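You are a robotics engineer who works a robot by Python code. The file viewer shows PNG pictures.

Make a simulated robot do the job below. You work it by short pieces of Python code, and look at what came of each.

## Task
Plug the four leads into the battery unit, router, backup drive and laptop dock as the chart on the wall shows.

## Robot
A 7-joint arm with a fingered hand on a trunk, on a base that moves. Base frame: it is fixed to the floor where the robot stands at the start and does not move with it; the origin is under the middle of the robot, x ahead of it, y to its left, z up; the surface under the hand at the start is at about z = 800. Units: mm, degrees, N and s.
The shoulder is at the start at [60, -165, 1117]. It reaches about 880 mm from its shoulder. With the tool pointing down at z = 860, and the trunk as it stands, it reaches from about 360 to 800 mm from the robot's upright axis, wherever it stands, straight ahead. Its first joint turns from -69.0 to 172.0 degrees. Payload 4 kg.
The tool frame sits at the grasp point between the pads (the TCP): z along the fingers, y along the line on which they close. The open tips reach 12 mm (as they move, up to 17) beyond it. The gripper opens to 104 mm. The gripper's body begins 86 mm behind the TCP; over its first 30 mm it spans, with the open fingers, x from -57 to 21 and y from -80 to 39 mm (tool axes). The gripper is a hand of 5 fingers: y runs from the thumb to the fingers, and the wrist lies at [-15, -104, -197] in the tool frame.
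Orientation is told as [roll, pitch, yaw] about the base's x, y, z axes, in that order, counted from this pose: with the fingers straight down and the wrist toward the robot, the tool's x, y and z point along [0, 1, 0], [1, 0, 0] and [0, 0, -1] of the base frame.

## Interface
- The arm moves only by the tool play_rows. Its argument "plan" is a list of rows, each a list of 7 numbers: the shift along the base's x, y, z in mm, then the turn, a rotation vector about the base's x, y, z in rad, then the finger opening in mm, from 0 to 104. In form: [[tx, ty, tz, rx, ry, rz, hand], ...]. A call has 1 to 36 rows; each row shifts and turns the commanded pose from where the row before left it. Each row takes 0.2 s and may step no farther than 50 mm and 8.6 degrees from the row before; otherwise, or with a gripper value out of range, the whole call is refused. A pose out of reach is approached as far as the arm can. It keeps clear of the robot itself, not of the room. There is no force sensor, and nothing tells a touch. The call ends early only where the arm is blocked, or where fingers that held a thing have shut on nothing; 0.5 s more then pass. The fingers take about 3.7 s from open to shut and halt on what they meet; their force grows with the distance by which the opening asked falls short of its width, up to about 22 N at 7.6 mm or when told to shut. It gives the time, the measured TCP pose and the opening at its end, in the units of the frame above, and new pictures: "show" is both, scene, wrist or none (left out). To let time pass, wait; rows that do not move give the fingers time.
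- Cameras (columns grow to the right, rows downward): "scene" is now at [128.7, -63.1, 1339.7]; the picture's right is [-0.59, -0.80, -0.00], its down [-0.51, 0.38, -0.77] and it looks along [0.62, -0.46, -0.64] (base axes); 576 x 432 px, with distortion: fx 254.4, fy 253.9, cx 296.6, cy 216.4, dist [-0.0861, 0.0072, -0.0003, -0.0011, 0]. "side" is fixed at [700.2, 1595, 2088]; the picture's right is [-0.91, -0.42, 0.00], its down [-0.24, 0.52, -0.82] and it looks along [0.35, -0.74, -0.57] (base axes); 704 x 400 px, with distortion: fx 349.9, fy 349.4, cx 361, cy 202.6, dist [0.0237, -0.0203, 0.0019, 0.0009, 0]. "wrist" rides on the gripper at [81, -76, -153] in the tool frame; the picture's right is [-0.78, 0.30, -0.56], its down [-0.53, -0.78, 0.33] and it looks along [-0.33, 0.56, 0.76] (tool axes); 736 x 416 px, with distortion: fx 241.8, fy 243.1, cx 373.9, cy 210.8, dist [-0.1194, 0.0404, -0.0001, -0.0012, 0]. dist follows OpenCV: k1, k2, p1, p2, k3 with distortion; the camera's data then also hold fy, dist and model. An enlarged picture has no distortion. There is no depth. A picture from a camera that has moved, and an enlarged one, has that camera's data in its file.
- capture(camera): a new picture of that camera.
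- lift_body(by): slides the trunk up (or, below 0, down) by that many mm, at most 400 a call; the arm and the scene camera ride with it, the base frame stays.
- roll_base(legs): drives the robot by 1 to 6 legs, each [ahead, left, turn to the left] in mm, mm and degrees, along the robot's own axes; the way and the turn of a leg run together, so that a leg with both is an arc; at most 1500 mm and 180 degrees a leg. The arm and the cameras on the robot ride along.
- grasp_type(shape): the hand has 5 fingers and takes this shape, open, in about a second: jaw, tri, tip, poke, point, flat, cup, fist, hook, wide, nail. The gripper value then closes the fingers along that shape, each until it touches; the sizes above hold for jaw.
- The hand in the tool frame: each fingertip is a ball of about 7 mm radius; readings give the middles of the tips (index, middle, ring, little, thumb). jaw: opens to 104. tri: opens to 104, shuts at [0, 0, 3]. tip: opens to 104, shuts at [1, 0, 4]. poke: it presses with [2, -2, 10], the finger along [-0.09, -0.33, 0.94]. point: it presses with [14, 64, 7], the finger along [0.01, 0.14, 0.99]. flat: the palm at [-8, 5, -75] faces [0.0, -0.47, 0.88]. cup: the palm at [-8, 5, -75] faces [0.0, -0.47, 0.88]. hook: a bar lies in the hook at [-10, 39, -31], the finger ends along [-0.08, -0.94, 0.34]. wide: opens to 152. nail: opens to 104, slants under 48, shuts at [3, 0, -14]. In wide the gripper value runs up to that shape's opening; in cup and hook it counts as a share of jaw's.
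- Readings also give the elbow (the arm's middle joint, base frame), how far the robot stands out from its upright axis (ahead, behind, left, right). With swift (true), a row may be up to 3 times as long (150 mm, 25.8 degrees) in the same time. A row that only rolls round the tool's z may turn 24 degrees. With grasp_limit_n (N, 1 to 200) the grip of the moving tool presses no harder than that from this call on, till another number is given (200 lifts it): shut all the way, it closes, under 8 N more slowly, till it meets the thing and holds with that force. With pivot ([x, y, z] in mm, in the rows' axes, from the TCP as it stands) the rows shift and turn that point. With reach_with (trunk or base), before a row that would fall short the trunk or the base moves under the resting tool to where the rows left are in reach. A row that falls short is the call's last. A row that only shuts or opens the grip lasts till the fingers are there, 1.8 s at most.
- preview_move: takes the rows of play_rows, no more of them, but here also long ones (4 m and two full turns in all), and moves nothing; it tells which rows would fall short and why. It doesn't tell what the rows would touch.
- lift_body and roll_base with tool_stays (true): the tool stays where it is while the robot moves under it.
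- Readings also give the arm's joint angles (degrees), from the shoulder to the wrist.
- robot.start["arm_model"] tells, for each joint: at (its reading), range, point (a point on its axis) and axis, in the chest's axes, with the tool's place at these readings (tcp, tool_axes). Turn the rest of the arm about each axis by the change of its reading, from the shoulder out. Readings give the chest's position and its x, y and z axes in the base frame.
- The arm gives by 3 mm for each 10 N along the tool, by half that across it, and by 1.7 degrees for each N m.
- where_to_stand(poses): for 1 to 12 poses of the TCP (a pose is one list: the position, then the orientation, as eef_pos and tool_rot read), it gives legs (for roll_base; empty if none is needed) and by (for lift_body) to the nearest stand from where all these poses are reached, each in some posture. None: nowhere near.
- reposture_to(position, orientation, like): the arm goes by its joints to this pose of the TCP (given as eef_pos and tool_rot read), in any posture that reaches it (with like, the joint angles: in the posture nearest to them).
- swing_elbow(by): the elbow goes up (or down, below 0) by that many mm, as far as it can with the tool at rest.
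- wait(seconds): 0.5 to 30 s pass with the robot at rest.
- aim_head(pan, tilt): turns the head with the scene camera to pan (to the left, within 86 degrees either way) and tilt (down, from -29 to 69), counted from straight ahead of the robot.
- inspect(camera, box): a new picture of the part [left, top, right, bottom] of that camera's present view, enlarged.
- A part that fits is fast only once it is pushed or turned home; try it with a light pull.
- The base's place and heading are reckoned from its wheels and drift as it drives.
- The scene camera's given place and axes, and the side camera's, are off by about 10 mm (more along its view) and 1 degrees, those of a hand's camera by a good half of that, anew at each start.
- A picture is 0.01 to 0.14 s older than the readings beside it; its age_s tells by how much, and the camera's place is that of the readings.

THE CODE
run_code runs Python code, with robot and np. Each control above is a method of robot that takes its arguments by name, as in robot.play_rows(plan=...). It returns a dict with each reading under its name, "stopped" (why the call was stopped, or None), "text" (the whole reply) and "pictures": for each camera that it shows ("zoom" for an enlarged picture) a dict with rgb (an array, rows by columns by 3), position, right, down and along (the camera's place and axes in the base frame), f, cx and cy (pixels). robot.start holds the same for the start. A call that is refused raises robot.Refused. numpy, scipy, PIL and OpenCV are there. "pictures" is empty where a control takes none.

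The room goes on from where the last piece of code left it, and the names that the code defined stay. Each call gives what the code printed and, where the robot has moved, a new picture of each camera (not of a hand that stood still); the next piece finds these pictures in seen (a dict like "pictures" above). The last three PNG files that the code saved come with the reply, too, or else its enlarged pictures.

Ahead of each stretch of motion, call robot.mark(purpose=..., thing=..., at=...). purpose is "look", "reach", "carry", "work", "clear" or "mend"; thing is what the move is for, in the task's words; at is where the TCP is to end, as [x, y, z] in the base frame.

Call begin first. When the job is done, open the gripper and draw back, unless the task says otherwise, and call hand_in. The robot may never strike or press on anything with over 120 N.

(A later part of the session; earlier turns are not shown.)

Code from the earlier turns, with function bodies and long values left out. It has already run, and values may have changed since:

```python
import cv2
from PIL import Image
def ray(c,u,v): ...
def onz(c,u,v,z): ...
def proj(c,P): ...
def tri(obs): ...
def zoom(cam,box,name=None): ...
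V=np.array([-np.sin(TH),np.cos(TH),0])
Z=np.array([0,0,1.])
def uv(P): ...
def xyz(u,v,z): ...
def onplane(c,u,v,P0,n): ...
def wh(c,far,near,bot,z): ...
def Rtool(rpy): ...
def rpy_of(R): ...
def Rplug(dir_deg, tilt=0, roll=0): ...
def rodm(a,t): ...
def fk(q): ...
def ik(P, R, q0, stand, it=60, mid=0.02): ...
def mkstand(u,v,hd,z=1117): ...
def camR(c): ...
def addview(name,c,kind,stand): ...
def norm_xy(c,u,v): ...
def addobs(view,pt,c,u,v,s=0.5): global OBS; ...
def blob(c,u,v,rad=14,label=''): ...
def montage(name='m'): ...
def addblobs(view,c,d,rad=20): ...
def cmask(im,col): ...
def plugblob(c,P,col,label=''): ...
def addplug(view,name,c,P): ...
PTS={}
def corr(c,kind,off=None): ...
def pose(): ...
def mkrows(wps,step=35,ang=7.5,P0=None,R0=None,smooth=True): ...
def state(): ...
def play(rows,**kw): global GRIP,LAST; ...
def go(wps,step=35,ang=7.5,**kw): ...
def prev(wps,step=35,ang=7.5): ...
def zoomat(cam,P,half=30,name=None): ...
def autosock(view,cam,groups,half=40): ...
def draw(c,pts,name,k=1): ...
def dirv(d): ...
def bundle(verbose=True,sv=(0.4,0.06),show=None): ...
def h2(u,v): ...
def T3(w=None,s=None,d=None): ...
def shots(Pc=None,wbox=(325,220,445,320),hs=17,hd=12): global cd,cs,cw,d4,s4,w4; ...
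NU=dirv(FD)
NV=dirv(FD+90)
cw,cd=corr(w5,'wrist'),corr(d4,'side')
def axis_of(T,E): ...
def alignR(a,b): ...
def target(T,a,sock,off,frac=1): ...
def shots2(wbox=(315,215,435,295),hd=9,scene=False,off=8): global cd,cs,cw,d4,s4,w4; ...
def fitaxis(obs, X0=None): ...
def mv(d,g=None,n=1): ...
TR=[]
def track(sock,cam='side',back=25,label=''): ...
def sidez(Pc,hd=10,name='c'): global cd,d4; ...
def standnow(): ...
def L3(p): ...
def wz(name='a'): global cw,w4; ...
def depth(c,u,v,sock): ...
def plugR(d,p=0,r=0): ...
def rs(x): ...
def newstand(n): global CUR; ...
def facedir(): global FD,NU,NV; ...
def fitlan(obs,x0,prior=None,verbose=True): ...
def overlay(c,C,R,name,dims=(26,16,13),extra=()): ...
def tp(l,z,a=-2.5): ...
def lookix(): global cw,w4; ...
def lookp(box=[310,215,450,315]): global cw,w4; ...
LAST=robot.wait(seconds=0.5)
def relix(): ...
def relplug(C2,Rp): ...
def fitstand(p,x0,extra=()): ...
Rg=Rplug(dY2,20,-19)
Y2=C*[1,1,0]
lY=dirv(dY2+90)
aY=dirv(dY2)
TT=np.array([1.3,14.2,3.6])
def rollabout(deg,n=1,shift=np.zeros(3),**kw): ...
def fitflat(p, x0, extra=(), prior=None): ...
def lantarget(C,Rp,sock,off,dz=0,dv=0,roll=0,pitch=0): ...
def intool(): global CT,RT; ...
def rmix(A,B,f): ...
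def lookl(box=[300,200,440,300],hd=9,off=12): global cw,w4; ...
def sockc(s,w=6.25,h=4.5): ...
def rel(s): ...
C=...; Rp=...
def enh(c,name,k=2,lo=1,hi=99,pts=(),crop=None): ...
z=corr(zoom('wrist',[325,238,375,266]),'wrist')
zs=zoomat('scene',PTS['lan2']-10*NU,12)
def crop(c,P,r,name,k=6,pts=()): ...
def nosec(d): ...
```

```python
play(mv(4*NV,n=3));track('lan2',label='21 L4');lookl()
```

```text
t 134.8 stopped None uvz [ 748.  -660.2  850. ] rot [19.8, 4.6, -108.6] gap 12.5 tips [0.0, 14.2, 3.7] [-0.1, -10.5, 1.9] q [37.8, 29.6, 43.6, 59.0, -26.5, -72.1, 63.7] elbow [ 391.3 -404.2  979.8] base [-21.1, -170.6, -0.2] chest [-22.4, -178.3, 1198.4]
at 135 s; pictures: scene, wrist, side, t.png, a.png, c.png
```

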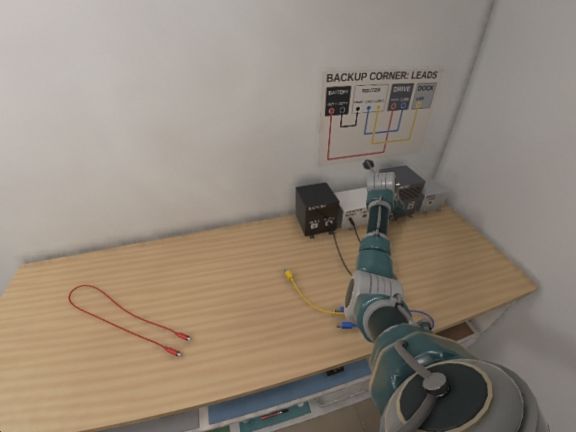

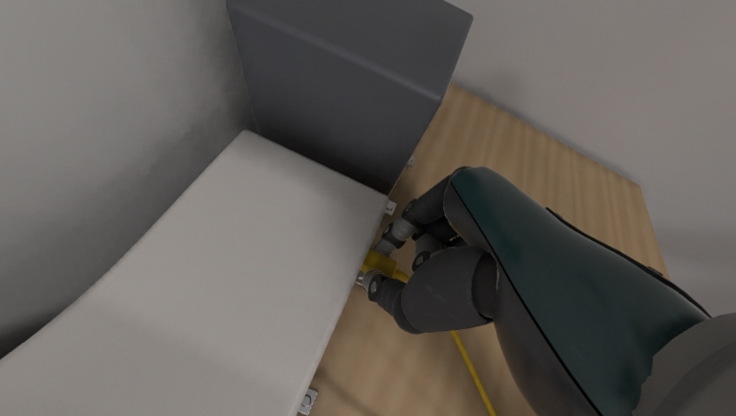

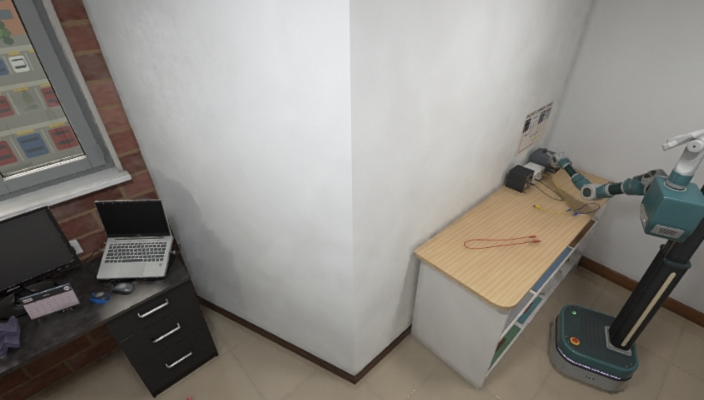

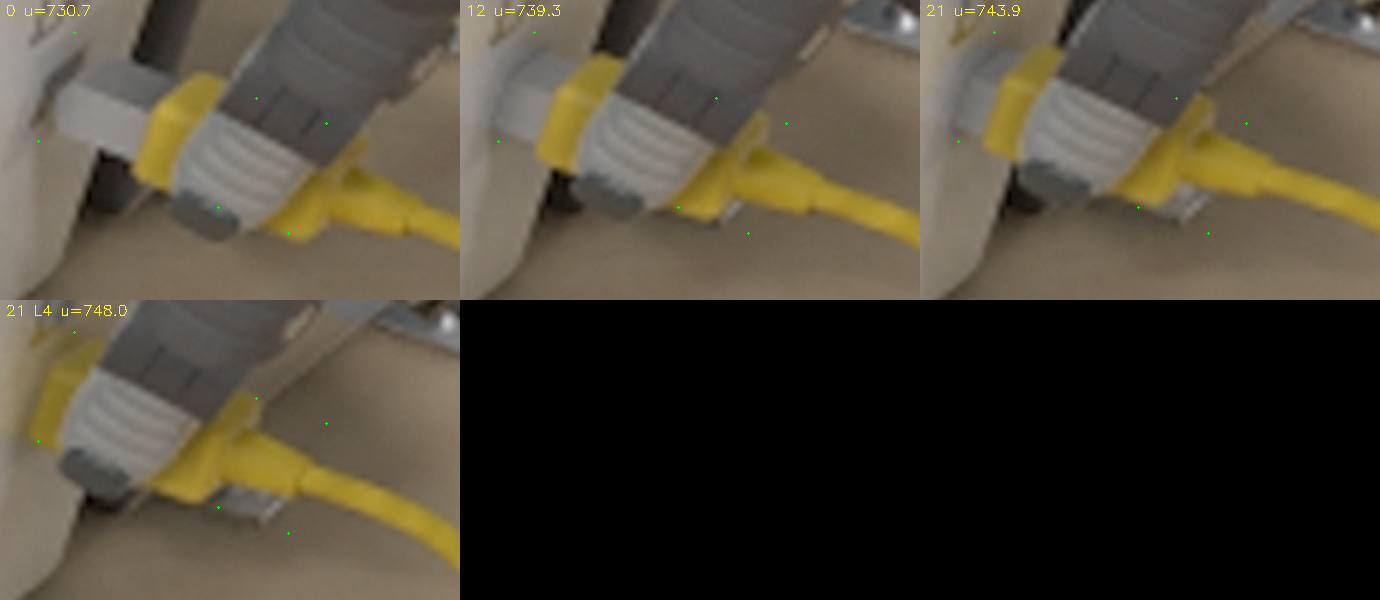

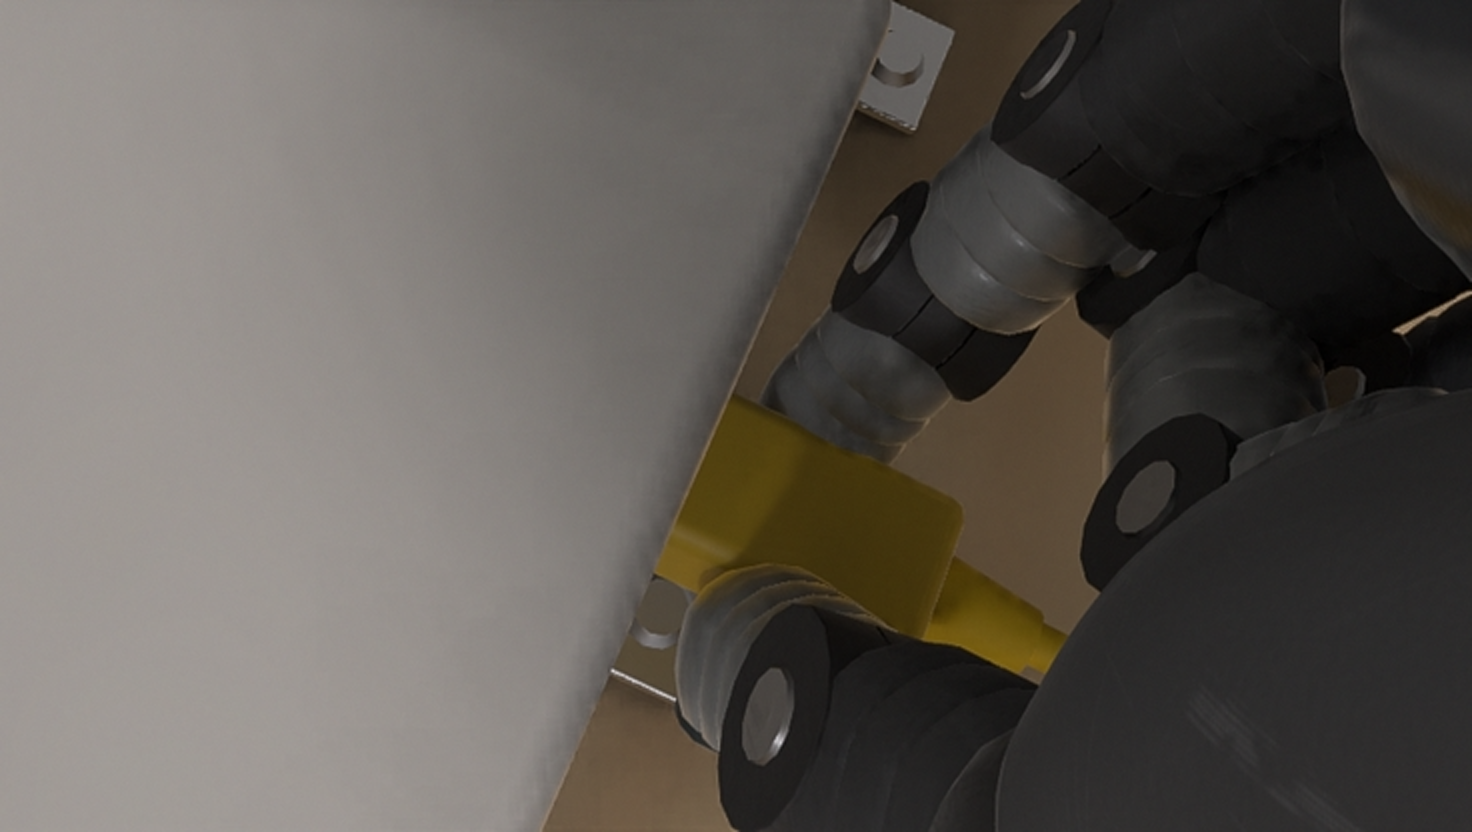

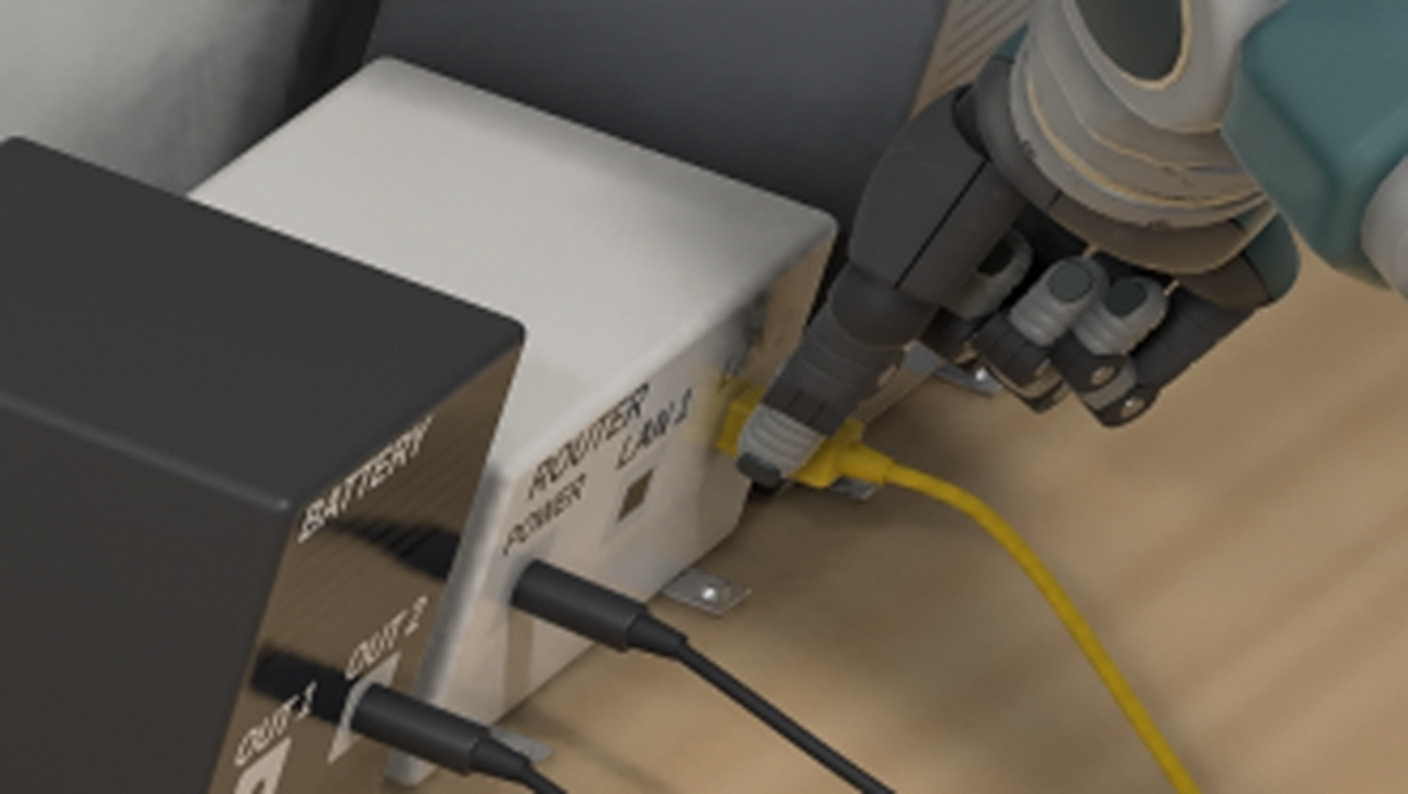

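```python
print(depth(cd,*h2(888,469),'lan2'))
play(mv(3*NU-1*NV,n=2));track('lan2',label='24')
play(mv(-12*NU-3*NV,n=4));track('lan2',label='pull');lookl()
```

```text
(np.float64(34.9), np.float64(0.4))
t 135.5 stopped None uvz [ 748.5 -660.2  850.1] rot [19.5, 4.7, -108.8] gap 12.5 tips [0.0, 14.2, 3.7] [-0.1, -10.5, 1.9] q [38.3, 29.8, 43.4, 58.1, -26.8, -72.0, 63.9] elbow [ 393.2 -408.7  978.6] base [-21.2, -170.5, -0.2] chest [-23.3, -176.9, 1196.8]
t 136.5 stopped None uvz [ 744.9 -661.3  848.3] rot [20.2, 4.9, -107.9] gap 12.6 tips [0.0, 14.2, 3.7] [3.2, -10.9, 2.0] q [36.5, 29.2, 44.6, 61.3, -25.2, -72.6, 62.2] elbow [ 390.4 -400.5  972.6] base [-20.8, -170.6, -0.1] chest [-19.2, -179.4, 1196.8]
at 137 s; pictures: scene, wrist, side, t.png, a.png, c.png
```

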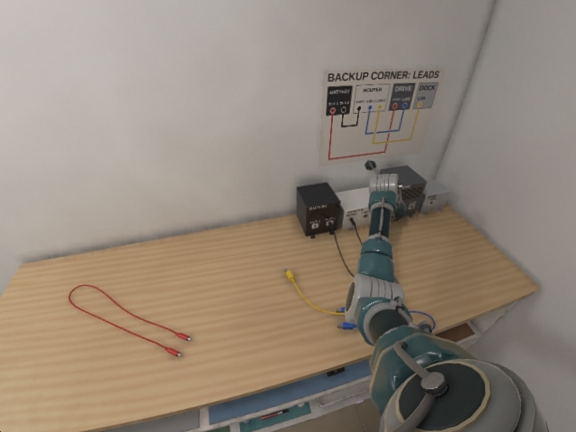

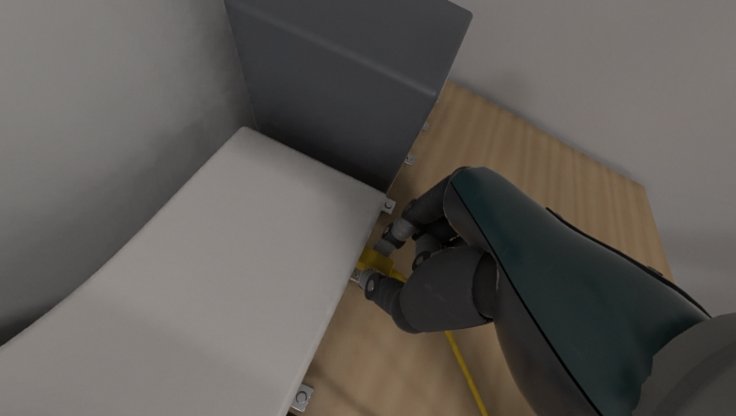

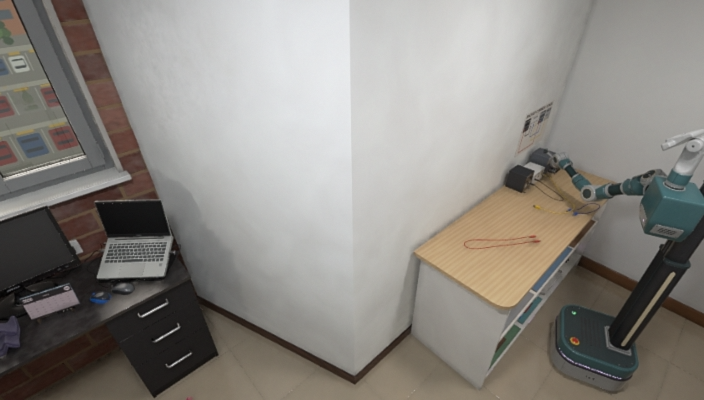

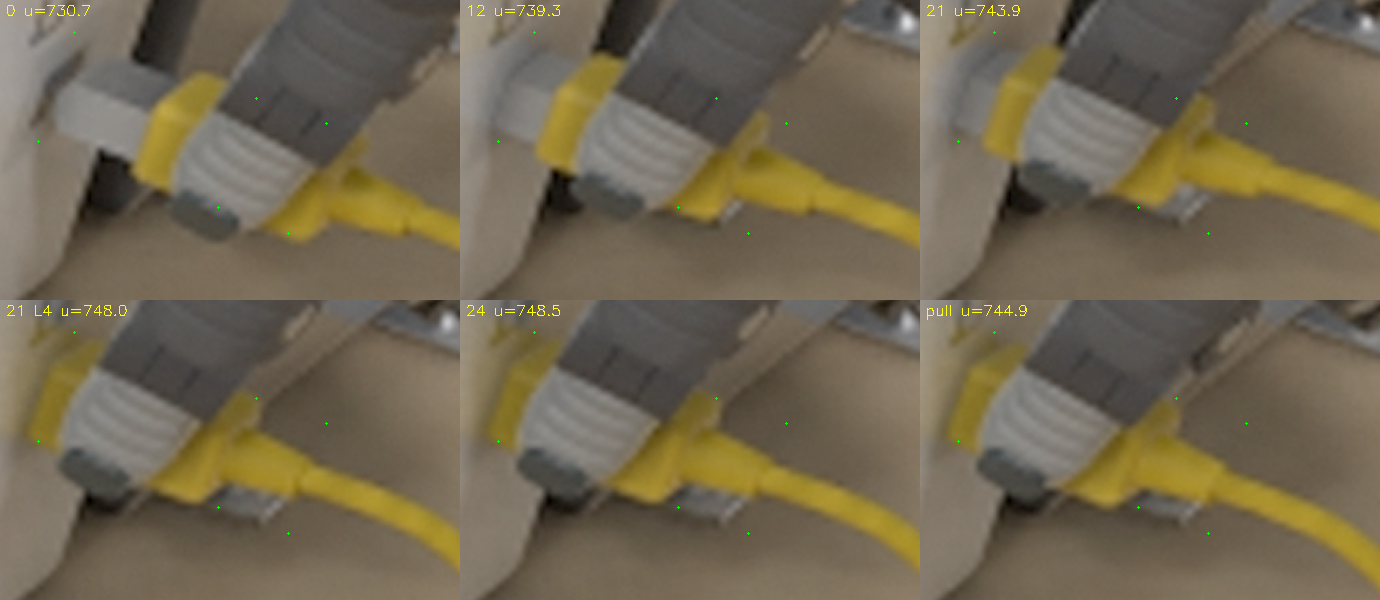

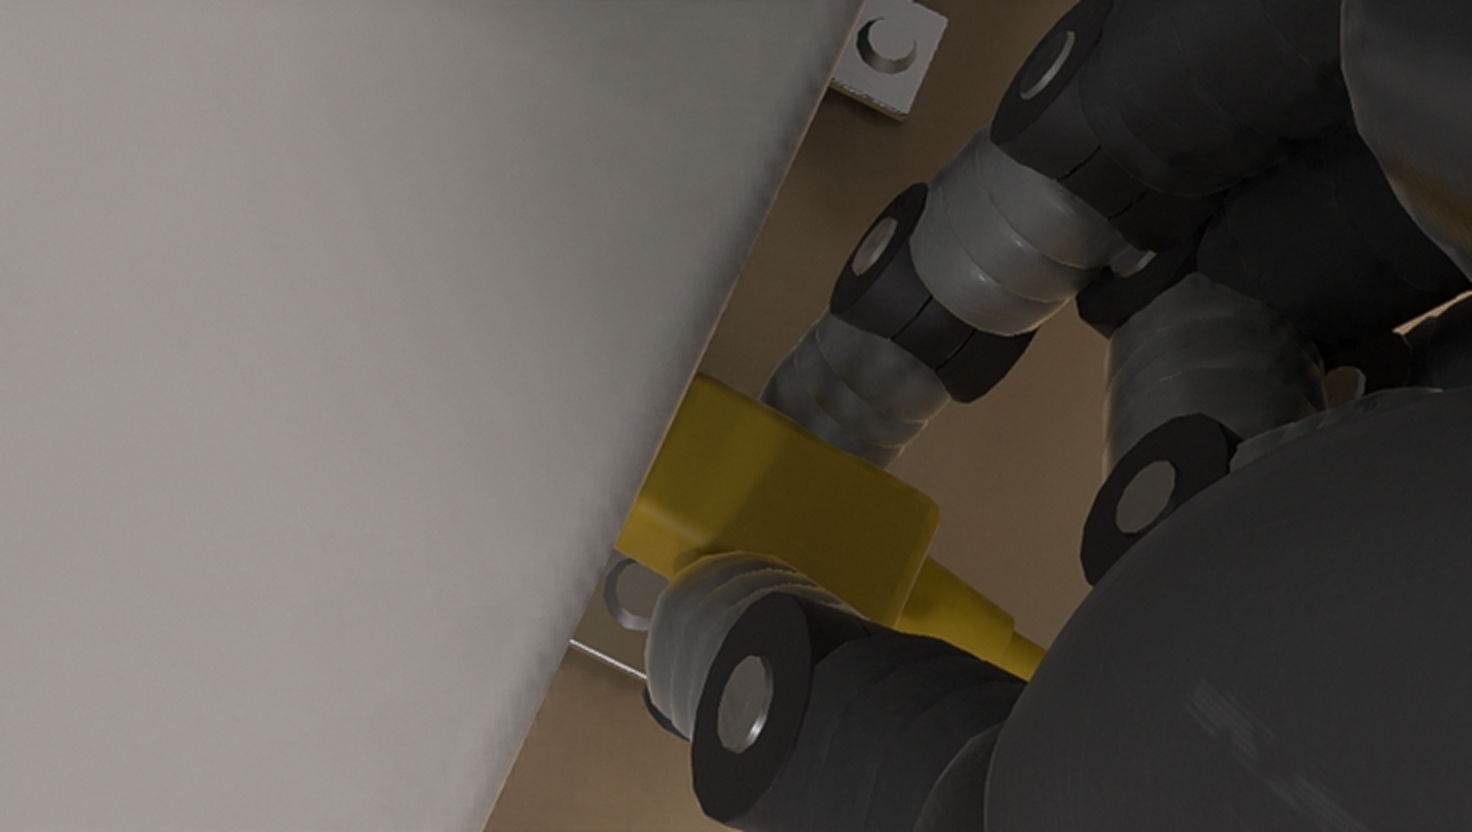

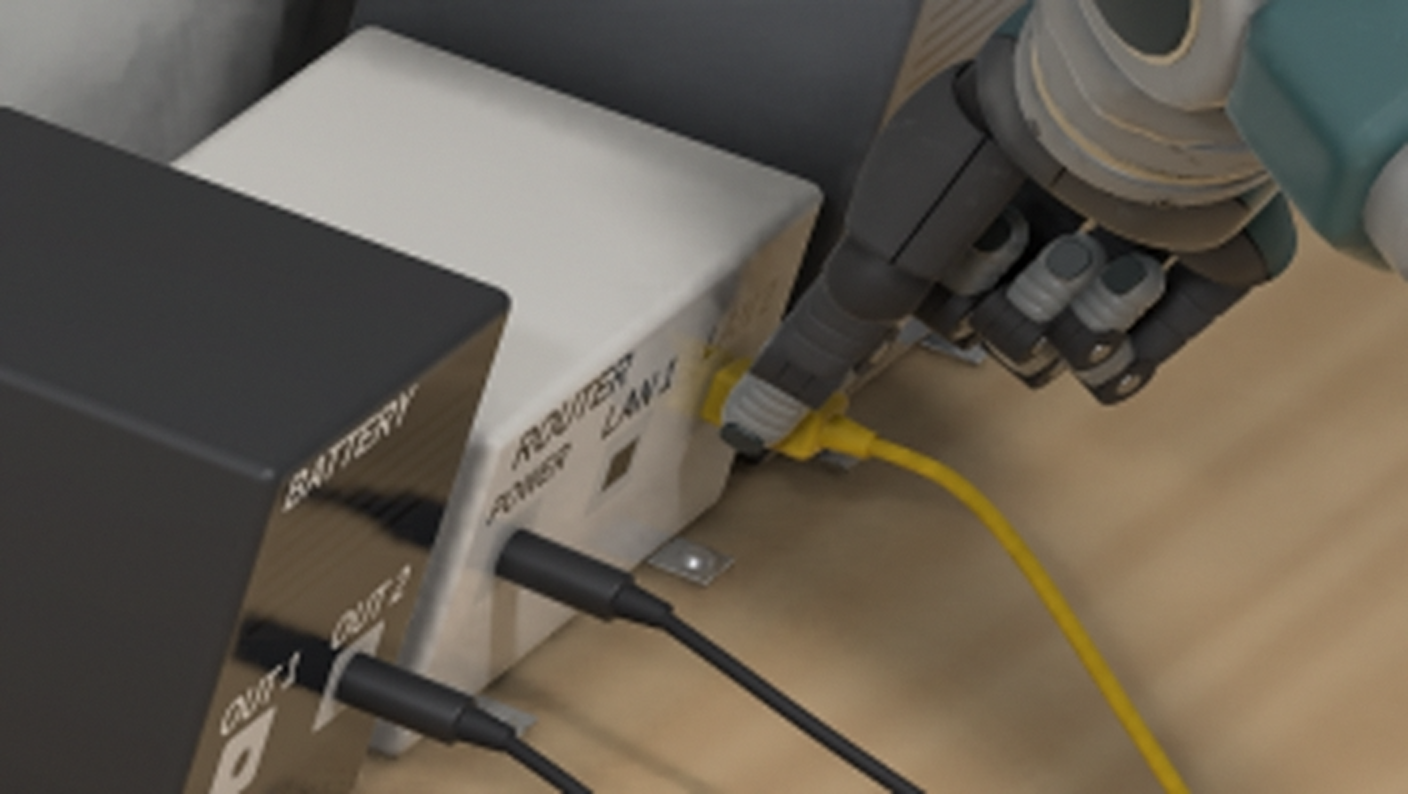

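```python
c0=corr(seen['scene'],'scene');Y=onz(c0,289,274,807);print(uv(Y))
s4=zoomat('scene',Y,12);cs=corr(s4,'scene');draw(s4,[],'b',2);sidez(Y,9)
z=zoomat('side',xyz(560,-480,810),30);draw(z,[],'a',2)
```

```text
[ 626.8 -299.5  807. ]
at 137 s; pictures: b.png, c.png, a.png
```

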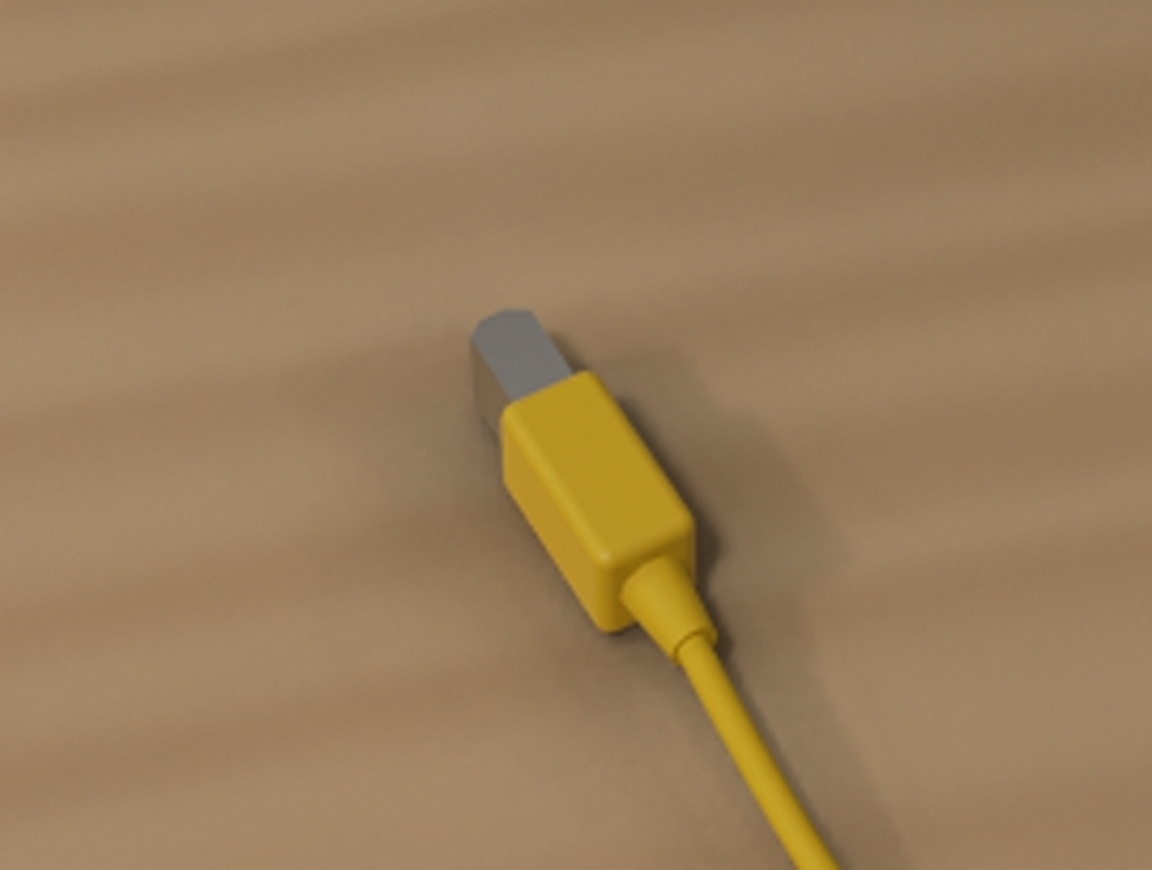

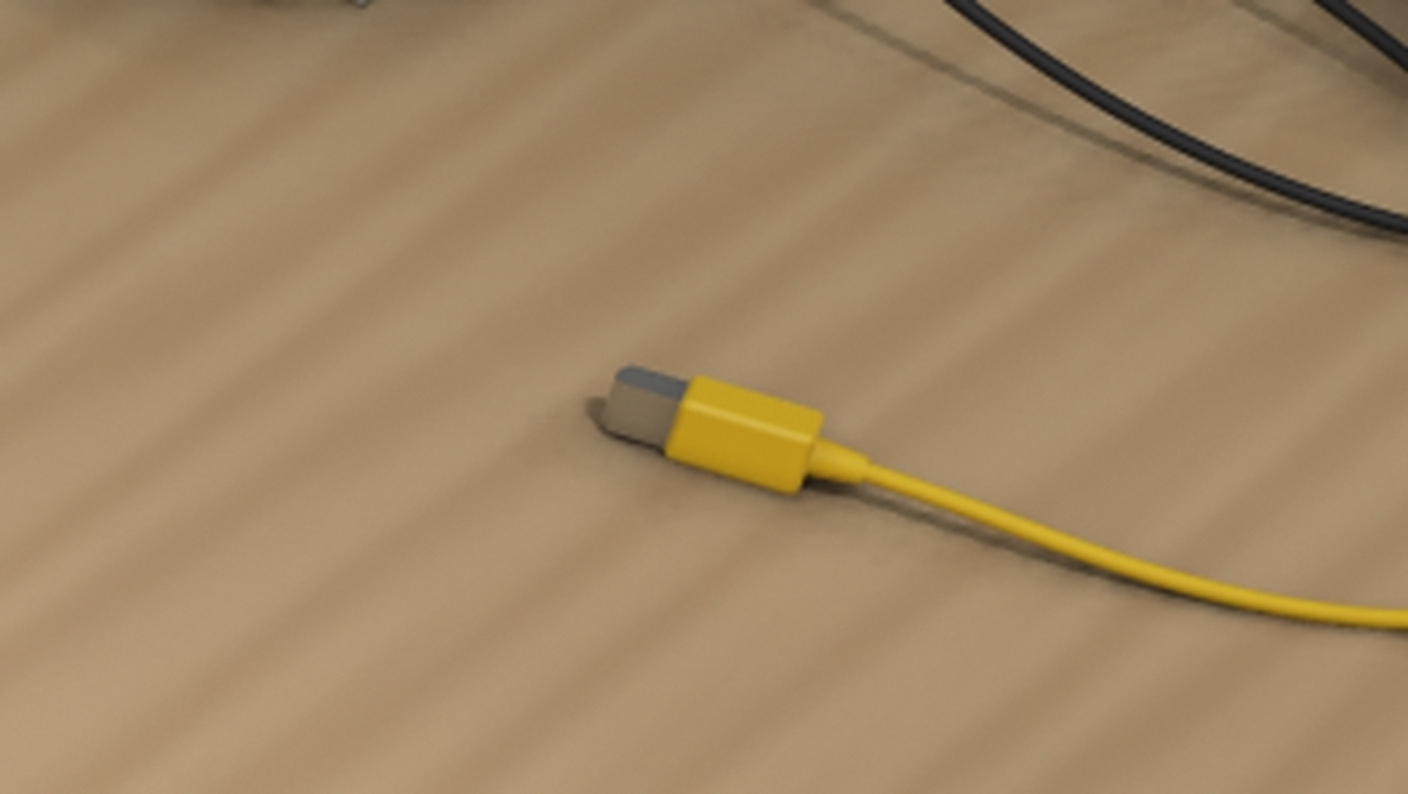

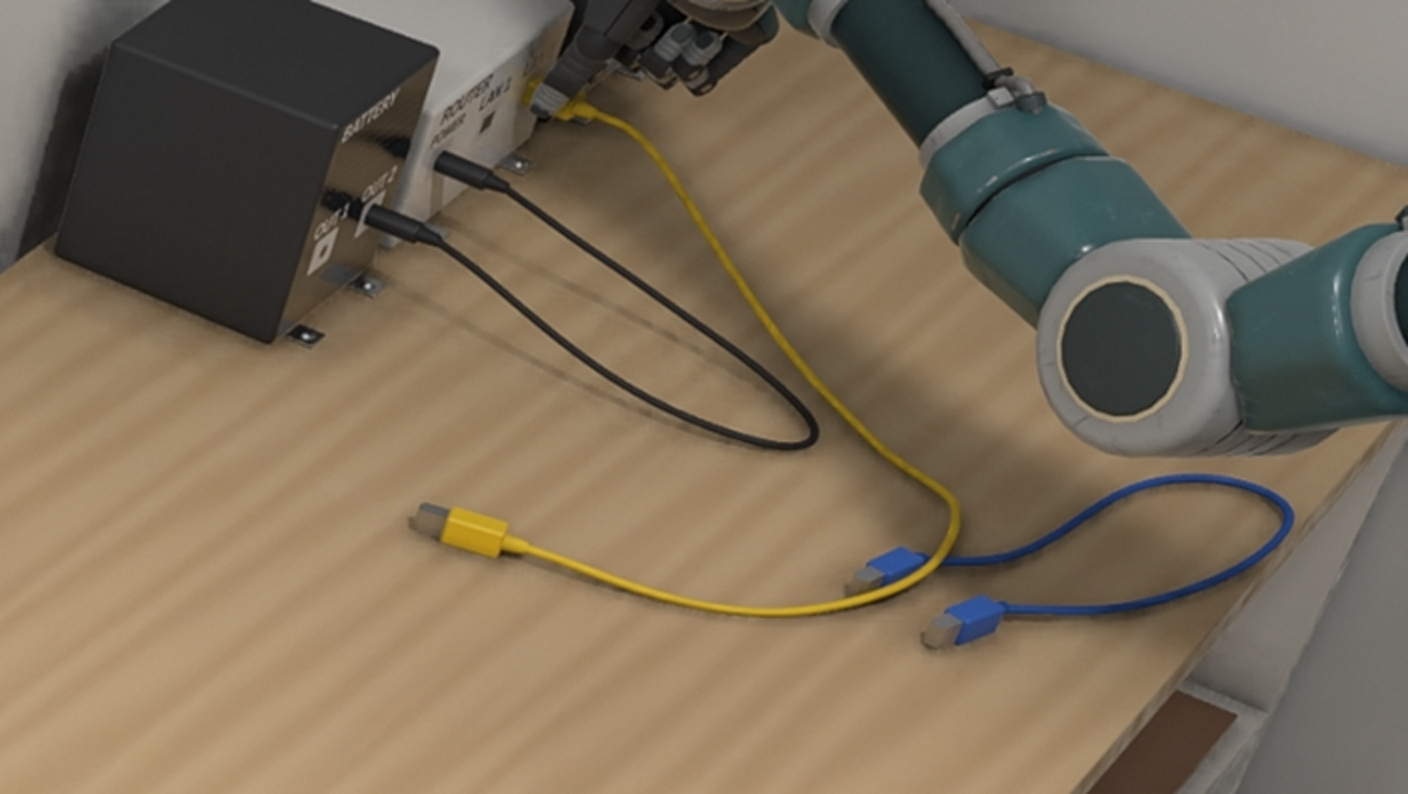

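```python
obs=[(cs,(23.8,5.85,4.1),531,311,3),(cs,(23.8,5.85,-4.1),471,334,3),(cs,(13,5.85,4.1),572,375,3),(cs,(13,5.85,-4.1),510,402,3),(cs,(-23.6,0,0),695,647,3),(cd,(-23.6,0,0),865,469,3),(cd,(13,5.85,-4.1),678,402,3),(cd,(23.8,5.85,4.1),637,365,3)]
C1,R1,x1=fitlan(obs,[627,-299,807,8,0,90],[(2,807.2,0.5)])
q0=LAST['joint angles'];Cc,RC=standnow()
for dv in (0,-100,-150,-210):
    st=(Cc+dv*V,RC);print('dv',dv)
    for nm,P_,R_ in (('y1 rolled',C1+8*Z,Rplug(x1[3],20,-19)),('y1',C1+3*Z,Rplug(x1[3],20,0)),('dock',PTS['dock']-8*NU,Rplug(0,20,5)),('b2',xyz(431,-396,815),Rplug(73,20,-19)),('b2',xyz(431,-396,810),Rplug(73,20,0))):
        q,e,a,el,wr=ik(P_,R_,q0,st,it=150);print('  ',nm,q,round(e,1),round(a,1),el)
```

```text
centre [ 620.8 -300.3  807.2] dir,pitch,roll [12.7 -0.6 89.5] sd [0.2 0.3 0.3 0.8 0.8 3.6] res [ 0.1 -0.7 -0.6  0.8  0.6 -0.6  0.4 -0.2 -0.4  0.1  1.1  0.7  0.7 -0.1
 -1.5  0.2 -0. ]
dv 0
   y1 rolled [  8.3  -5.5   3.7 101.6 -62.2 -87.3  87.6] 0.0 0.0 [ 210.1 -250.1  864.2]
   y1 [ 10.8  -5.9  12.8 107.2 -43.1 -90.9  80.7] 0.0 0.0 [ 223.6 -245.8  867.3]
   dock [ 44.2  60.4  14.6  15.5  10.8 -47.7  60.3] 71.6 3.5 [ 382.4 -537.5 1092.1]
   b2 [-43.1  -5.7  39.1 134.7  39.  -38.3   2.5] 0.0 0.0 [ -56.8 -361.9  938.3]
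   b2 [-30.5  -0.9  45.5 134.9  36.  -71.3  11.2] 0.0 0.0 [  10.  -368.5  896.4]
dv -100
   y1 rolled [ 14.3 -10.5  -6.2  91.7 -68.2 -94.8  95.3] 0.0 0.0 [ 229.2 -307.7  877.6]
   y1 [ 14.7 -10.    0.9  99.9 -49.8 -96.2  91.2] 0.0 0.0 [ 233.7 -311.9  877.4]
   dock [ 52.1  53.2  25.9  15.3 -13.4 -50.8  68. ] 8.1 0.4 [ 411.  -604.6 1089.2]
   b2 [-44.3  -6.6  17.  139.7   2.8 -36.4  27.2] 0.0 0.0 [ -63.  -451.   941.3]
   b2 [-33.   -0.4  22.6 141.2  13.8 -68.2  29.2] 0.0 0.0 [   0.2 -468.4  901.4]
dv -150
   y1 rolled [ 18.2 -13.2 -10.1  84.7 -69.7 -98.3  99.7] 0.0 0.0 [ 242.  -334.7  888.6]
   y1 [ 17.6 -12.1  -4.2  94.3 -51.8 -98.6  96.7] 0.0 0.0 [ 243.1 -343.6  885.7]
   dock [ 44.9  41.7  44.3  36.3 -26.3 -60.8  64.4] 0.0 0.0 [ 412.  -610.3 1032.6]
   b2 [-42.7  -5.9   5.3 139.7 -16.1 -39.   40. ] 0.0 0.0 [ -55.6 -498.7  934.7]
   b2 [-31.4   0.9  10.3 141.7   1.4 -69.5  38.3] 0.0 0.0 [  10.  -518.4  896.3]
dv -210
   y1 rolled [  23.9  -16.4  -14.3   74.1  -69.4 -102.3  106. ] 0.0 0.0 [ 261.2 -366.4  907.3]
   y1 [  22.1  -14.4   -9.7   85.8  -52.4 -101.4  103.8] 0.0 0.0 [ 258.6 -381.1  899.4]
   dock [ 40.2  32.   45.6  52.7 -28.4 -68.9  64.9] 0.0 0.0 [ 404.8 -625.6  990.4]
   b2 [-38.2  -2.7  -9.  137.4 -35.9 -46.2  54.8] 0.0 0.0 [ -31.7 -564.2  917.8]
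   b2 [-27.    1.6  -3.7 139.9 -12.2 -73.   47.7] 0.0 0.0 [  32.  -569.5  884.8]
at 137 s; pictures: none, as the robot has not moved
```

```python
def setplug(C,x):
    global Y2,aY,lY,Rg
    Y2=C*[1,1,0];aY=dirv(x[3]);lY=np.cross(Z,aY);Rg=Rplug(x[3],20,-19)
setplug(C1,x1);print(TT)
P,R=pose()
robot.mark(purpose='clear',thing='yellow lead at router LAN 2',at=L3(P-50*NU+52*Z))
play(mv(2.5*NU,24)+mv(0*NU,24))
```

```text
[ 1.3 14.2  3.6]
t 138.2 stopped None uvz [ 744.8 -659.6  849.4] rot [20.1, 5.1, -107.9] gap 24.3 tips [0.0, 18.6, 3.3] [0.3, -20.3, 3.6] q [36.9, 29.4, 44.5, 60.7, -25.1, -72.6, 62.3] elbow [ 390.5 -406.8  977.2] base [-21.1, -170.5, -0.2] chest [-21.6, -177.0, 1197.9]
at 138 s; pictures: scene, wrist, side
```

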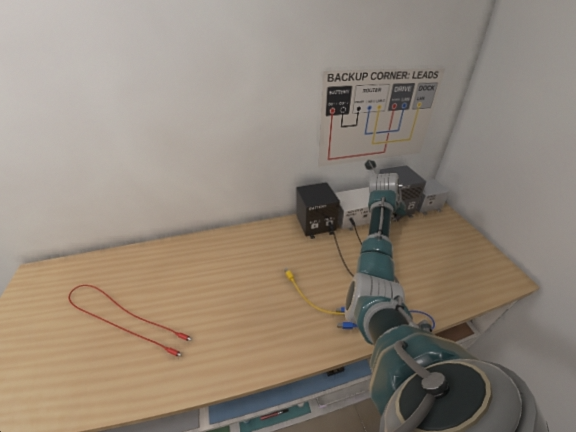

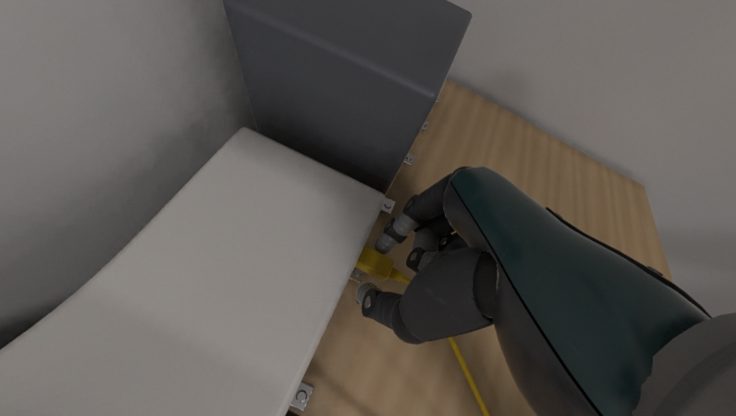

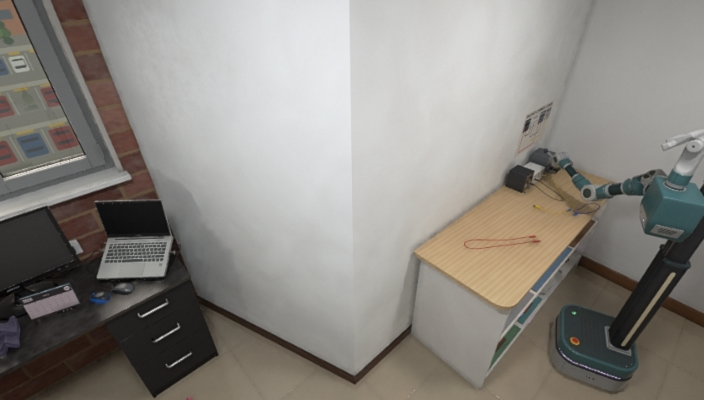

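```python
P,R=pose()
robot.mark(purpose='reach',thing='yellow lead, second plug',at=L3(tp(-4.8,818,-1)))
wps=[(P-8*NU+16*Z,R,24,12),(P-50*NU+50*Z+20*NV,R,24),(xyz(650,-500,905),rmix(R,Rg,.4),14),(tp(-20,880,0),Rg,14),(tp(-4.5,850,-1),Rg,14,22),(tp(-4.5,832,-1),Rg,14,12)]
rows=mkrows(wps,38,6);t=robot.preview_move(plan=rows)['text'];print(t)
if 'every row' in t:
    go(wps,38,6);C=C1;lookp([310,215,450,315])
```

```text
every row is in reach
fingertips at the last pose, as now bent (base frame): [[470.0, -509.0, 833.0], [449.0, -469.0, 871.0], [432.0, -463.0, 870.0], [420.0, -459.0, 872.0], [475.0, -472.0, 821.0]]
t 142.4 stopped None uvz [ 613.6 -291.1  830.9] rot [20.3, -19.3, -98.3] gap 14.4 tips [-0.1, 14.1, 3.4] [-0.9, -14.8, 3.0] q [8.8, 0.6, -3.7, 103.6, -58.2, -95.9, 89.8] elbow [ 221.4 -281.9  861.9] base [-21.1, -170.5, -0.2] chest [-20.3, -173.9, 1197.3]
 err [-1.61  0.35  0.74] [-0.23 -0.34 -0.23]
at 142 s; pictures: scene, wrist, side, a.png, c.png
```

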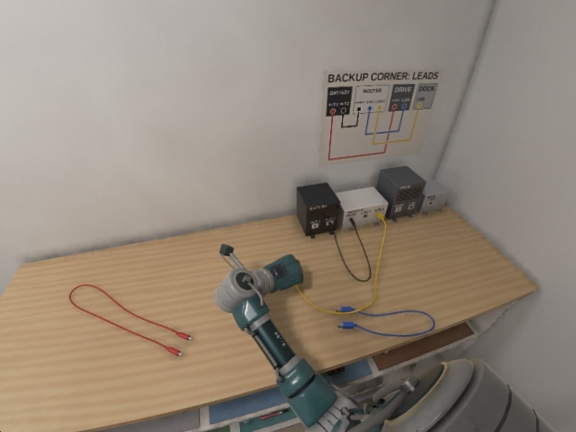

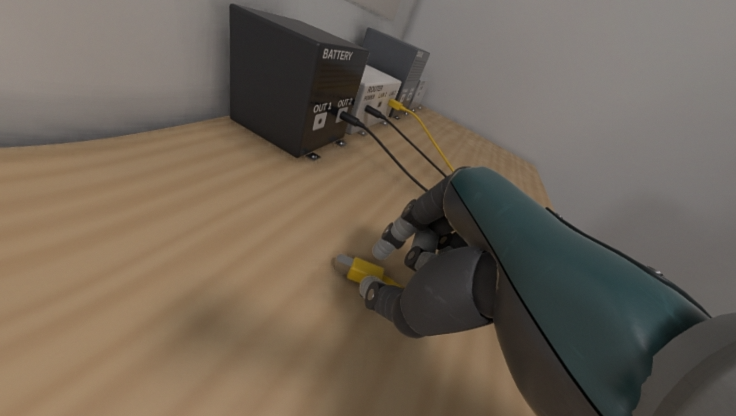

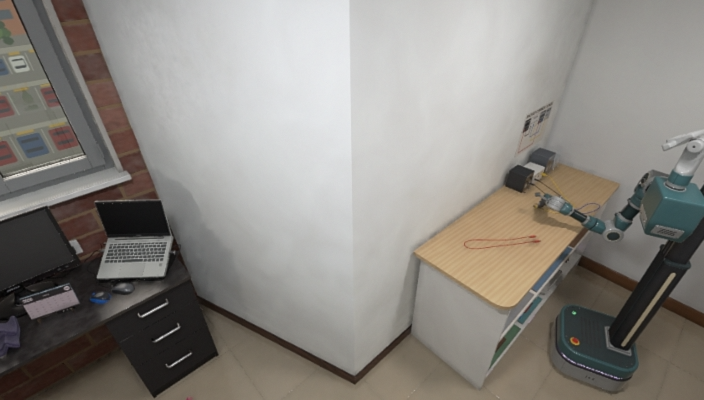

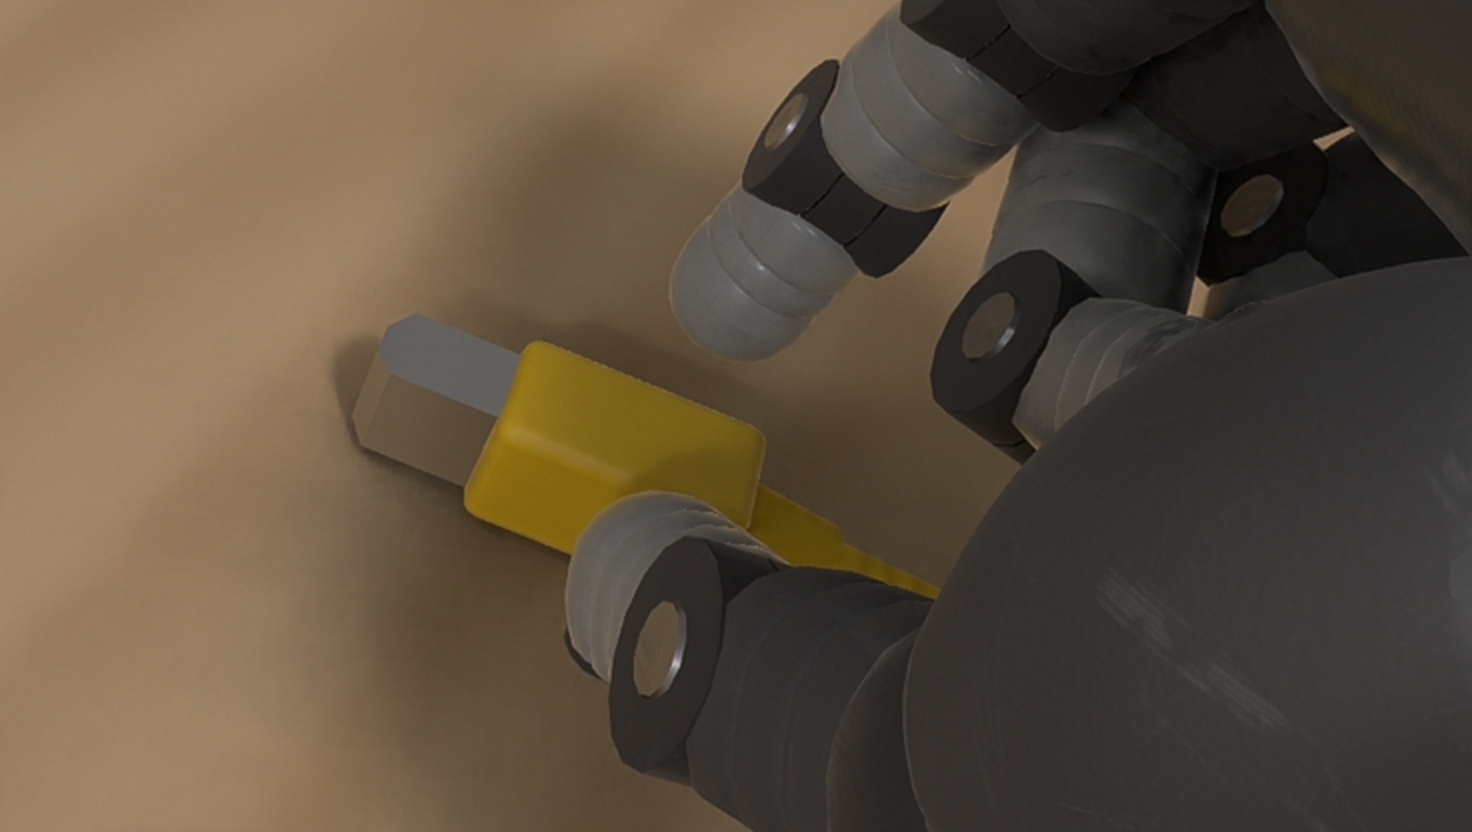

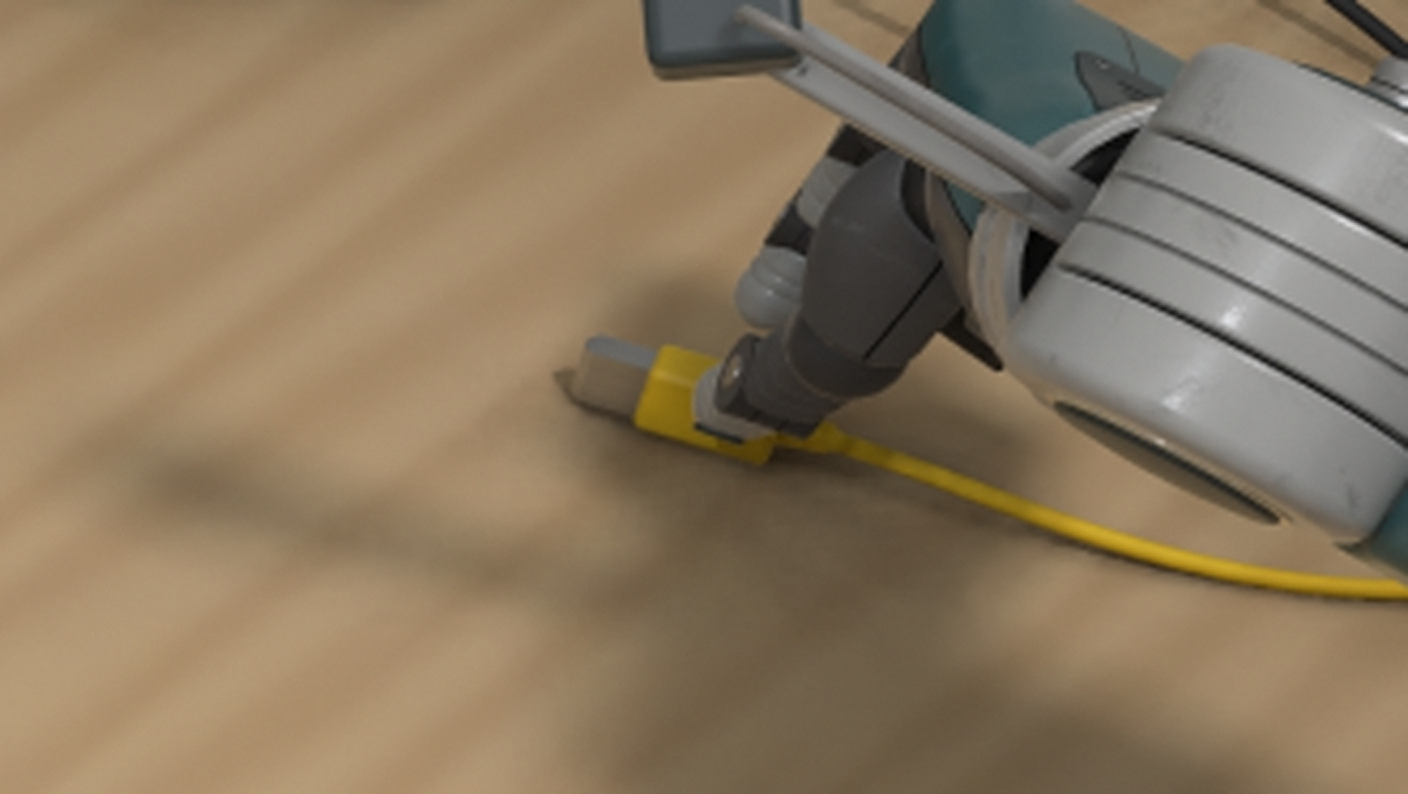

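```python
C,Rp,x=fitstand([(417,313),(387,329),(377,352),(392,374),(521,354),(497,417),(361,444),None],x1,extra=[(cd,(-23.6,0,0),836,440,3)])
setplug(C,x);relix()
```

```text
centre [ 620.6 -301.   807.1] dir,pitch,roll [14.3  0.4 89.2] sd [0.2 0.4 0.3 1.  0.8 1.4] res [-0.2  0.3  0.5 -2.4 -0.  -0.9 -0.4  1.1 -0.8  0.1  0.1  0.6  0.3  1.1
  1.3 -0.1  0.4 -0.3 -0.2]
a -3.7 l -3.1 z 832.5
a -3.7 l 24.3 z 823.1
at 142 s; pictures: none, as the robot has not moved
```

```python
x[3]=13.6;setplug(C,x);TT=np.array([0.5,14.2,3.5])
go([(tp(-4.5,825,-1.5),Rg,14,7),(tp(-4.8,818,-1.5),Rg,14,4)]);relix()
robot.mark(purpose='work',thing='yellow lead, second plug: tip it flat',at=L3(pose()[0]-10*lY))
play(mv(-2.5*lY-0.2*Z)+mv(-2.5*lY-0.4*Z)+mv(-2.5*lY-0.6*Z));relix();lookp()
```

```text
t 143.6 stopped None uvz [ 615.6 -292.9  819.1] rot [20.2, -18.8, -97.0] gap 14.7 tips [-0.1, 14.9, 4.3] [-0.9, -14.8, 3.0] q [8.1, 4.6, -6.4, 102.7, -53.8, -96.7, 93.0] elbow [ 224.7 -305.6  865.3] base [-21.1, -170.5, -0.2] chest [-20.8, -173.8, 1197.3]
 err [ 0.32 -0.52  2.78] [ 0.24 -0.14  0.16]
a -1.6 l -6.3 z 820.0
a -2.8 l 22.1 z 811.4
t 144.7 stopped None uvz [ 617.  -300.7  817.4] rot [19.8, -18.8, -96.9] gap 16.1 tips [0.4, 14.4, 3.5] [-0.9, -14.8, 3.0] q [8.0, 5.1, -5.4, 102.6, -52.9, -96.3, 92.5] elbow [ 226.  -303.7  865.7] base [-21.1, -170.5, -0.2] chest [-20.8, -174.0, 1197.3]
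a -1.8 l -13.5 z 819.1
a -3.3 l 14.2 z 809.7
at 145 s; pictures: scene, wrist, side, a.png, c.png
```

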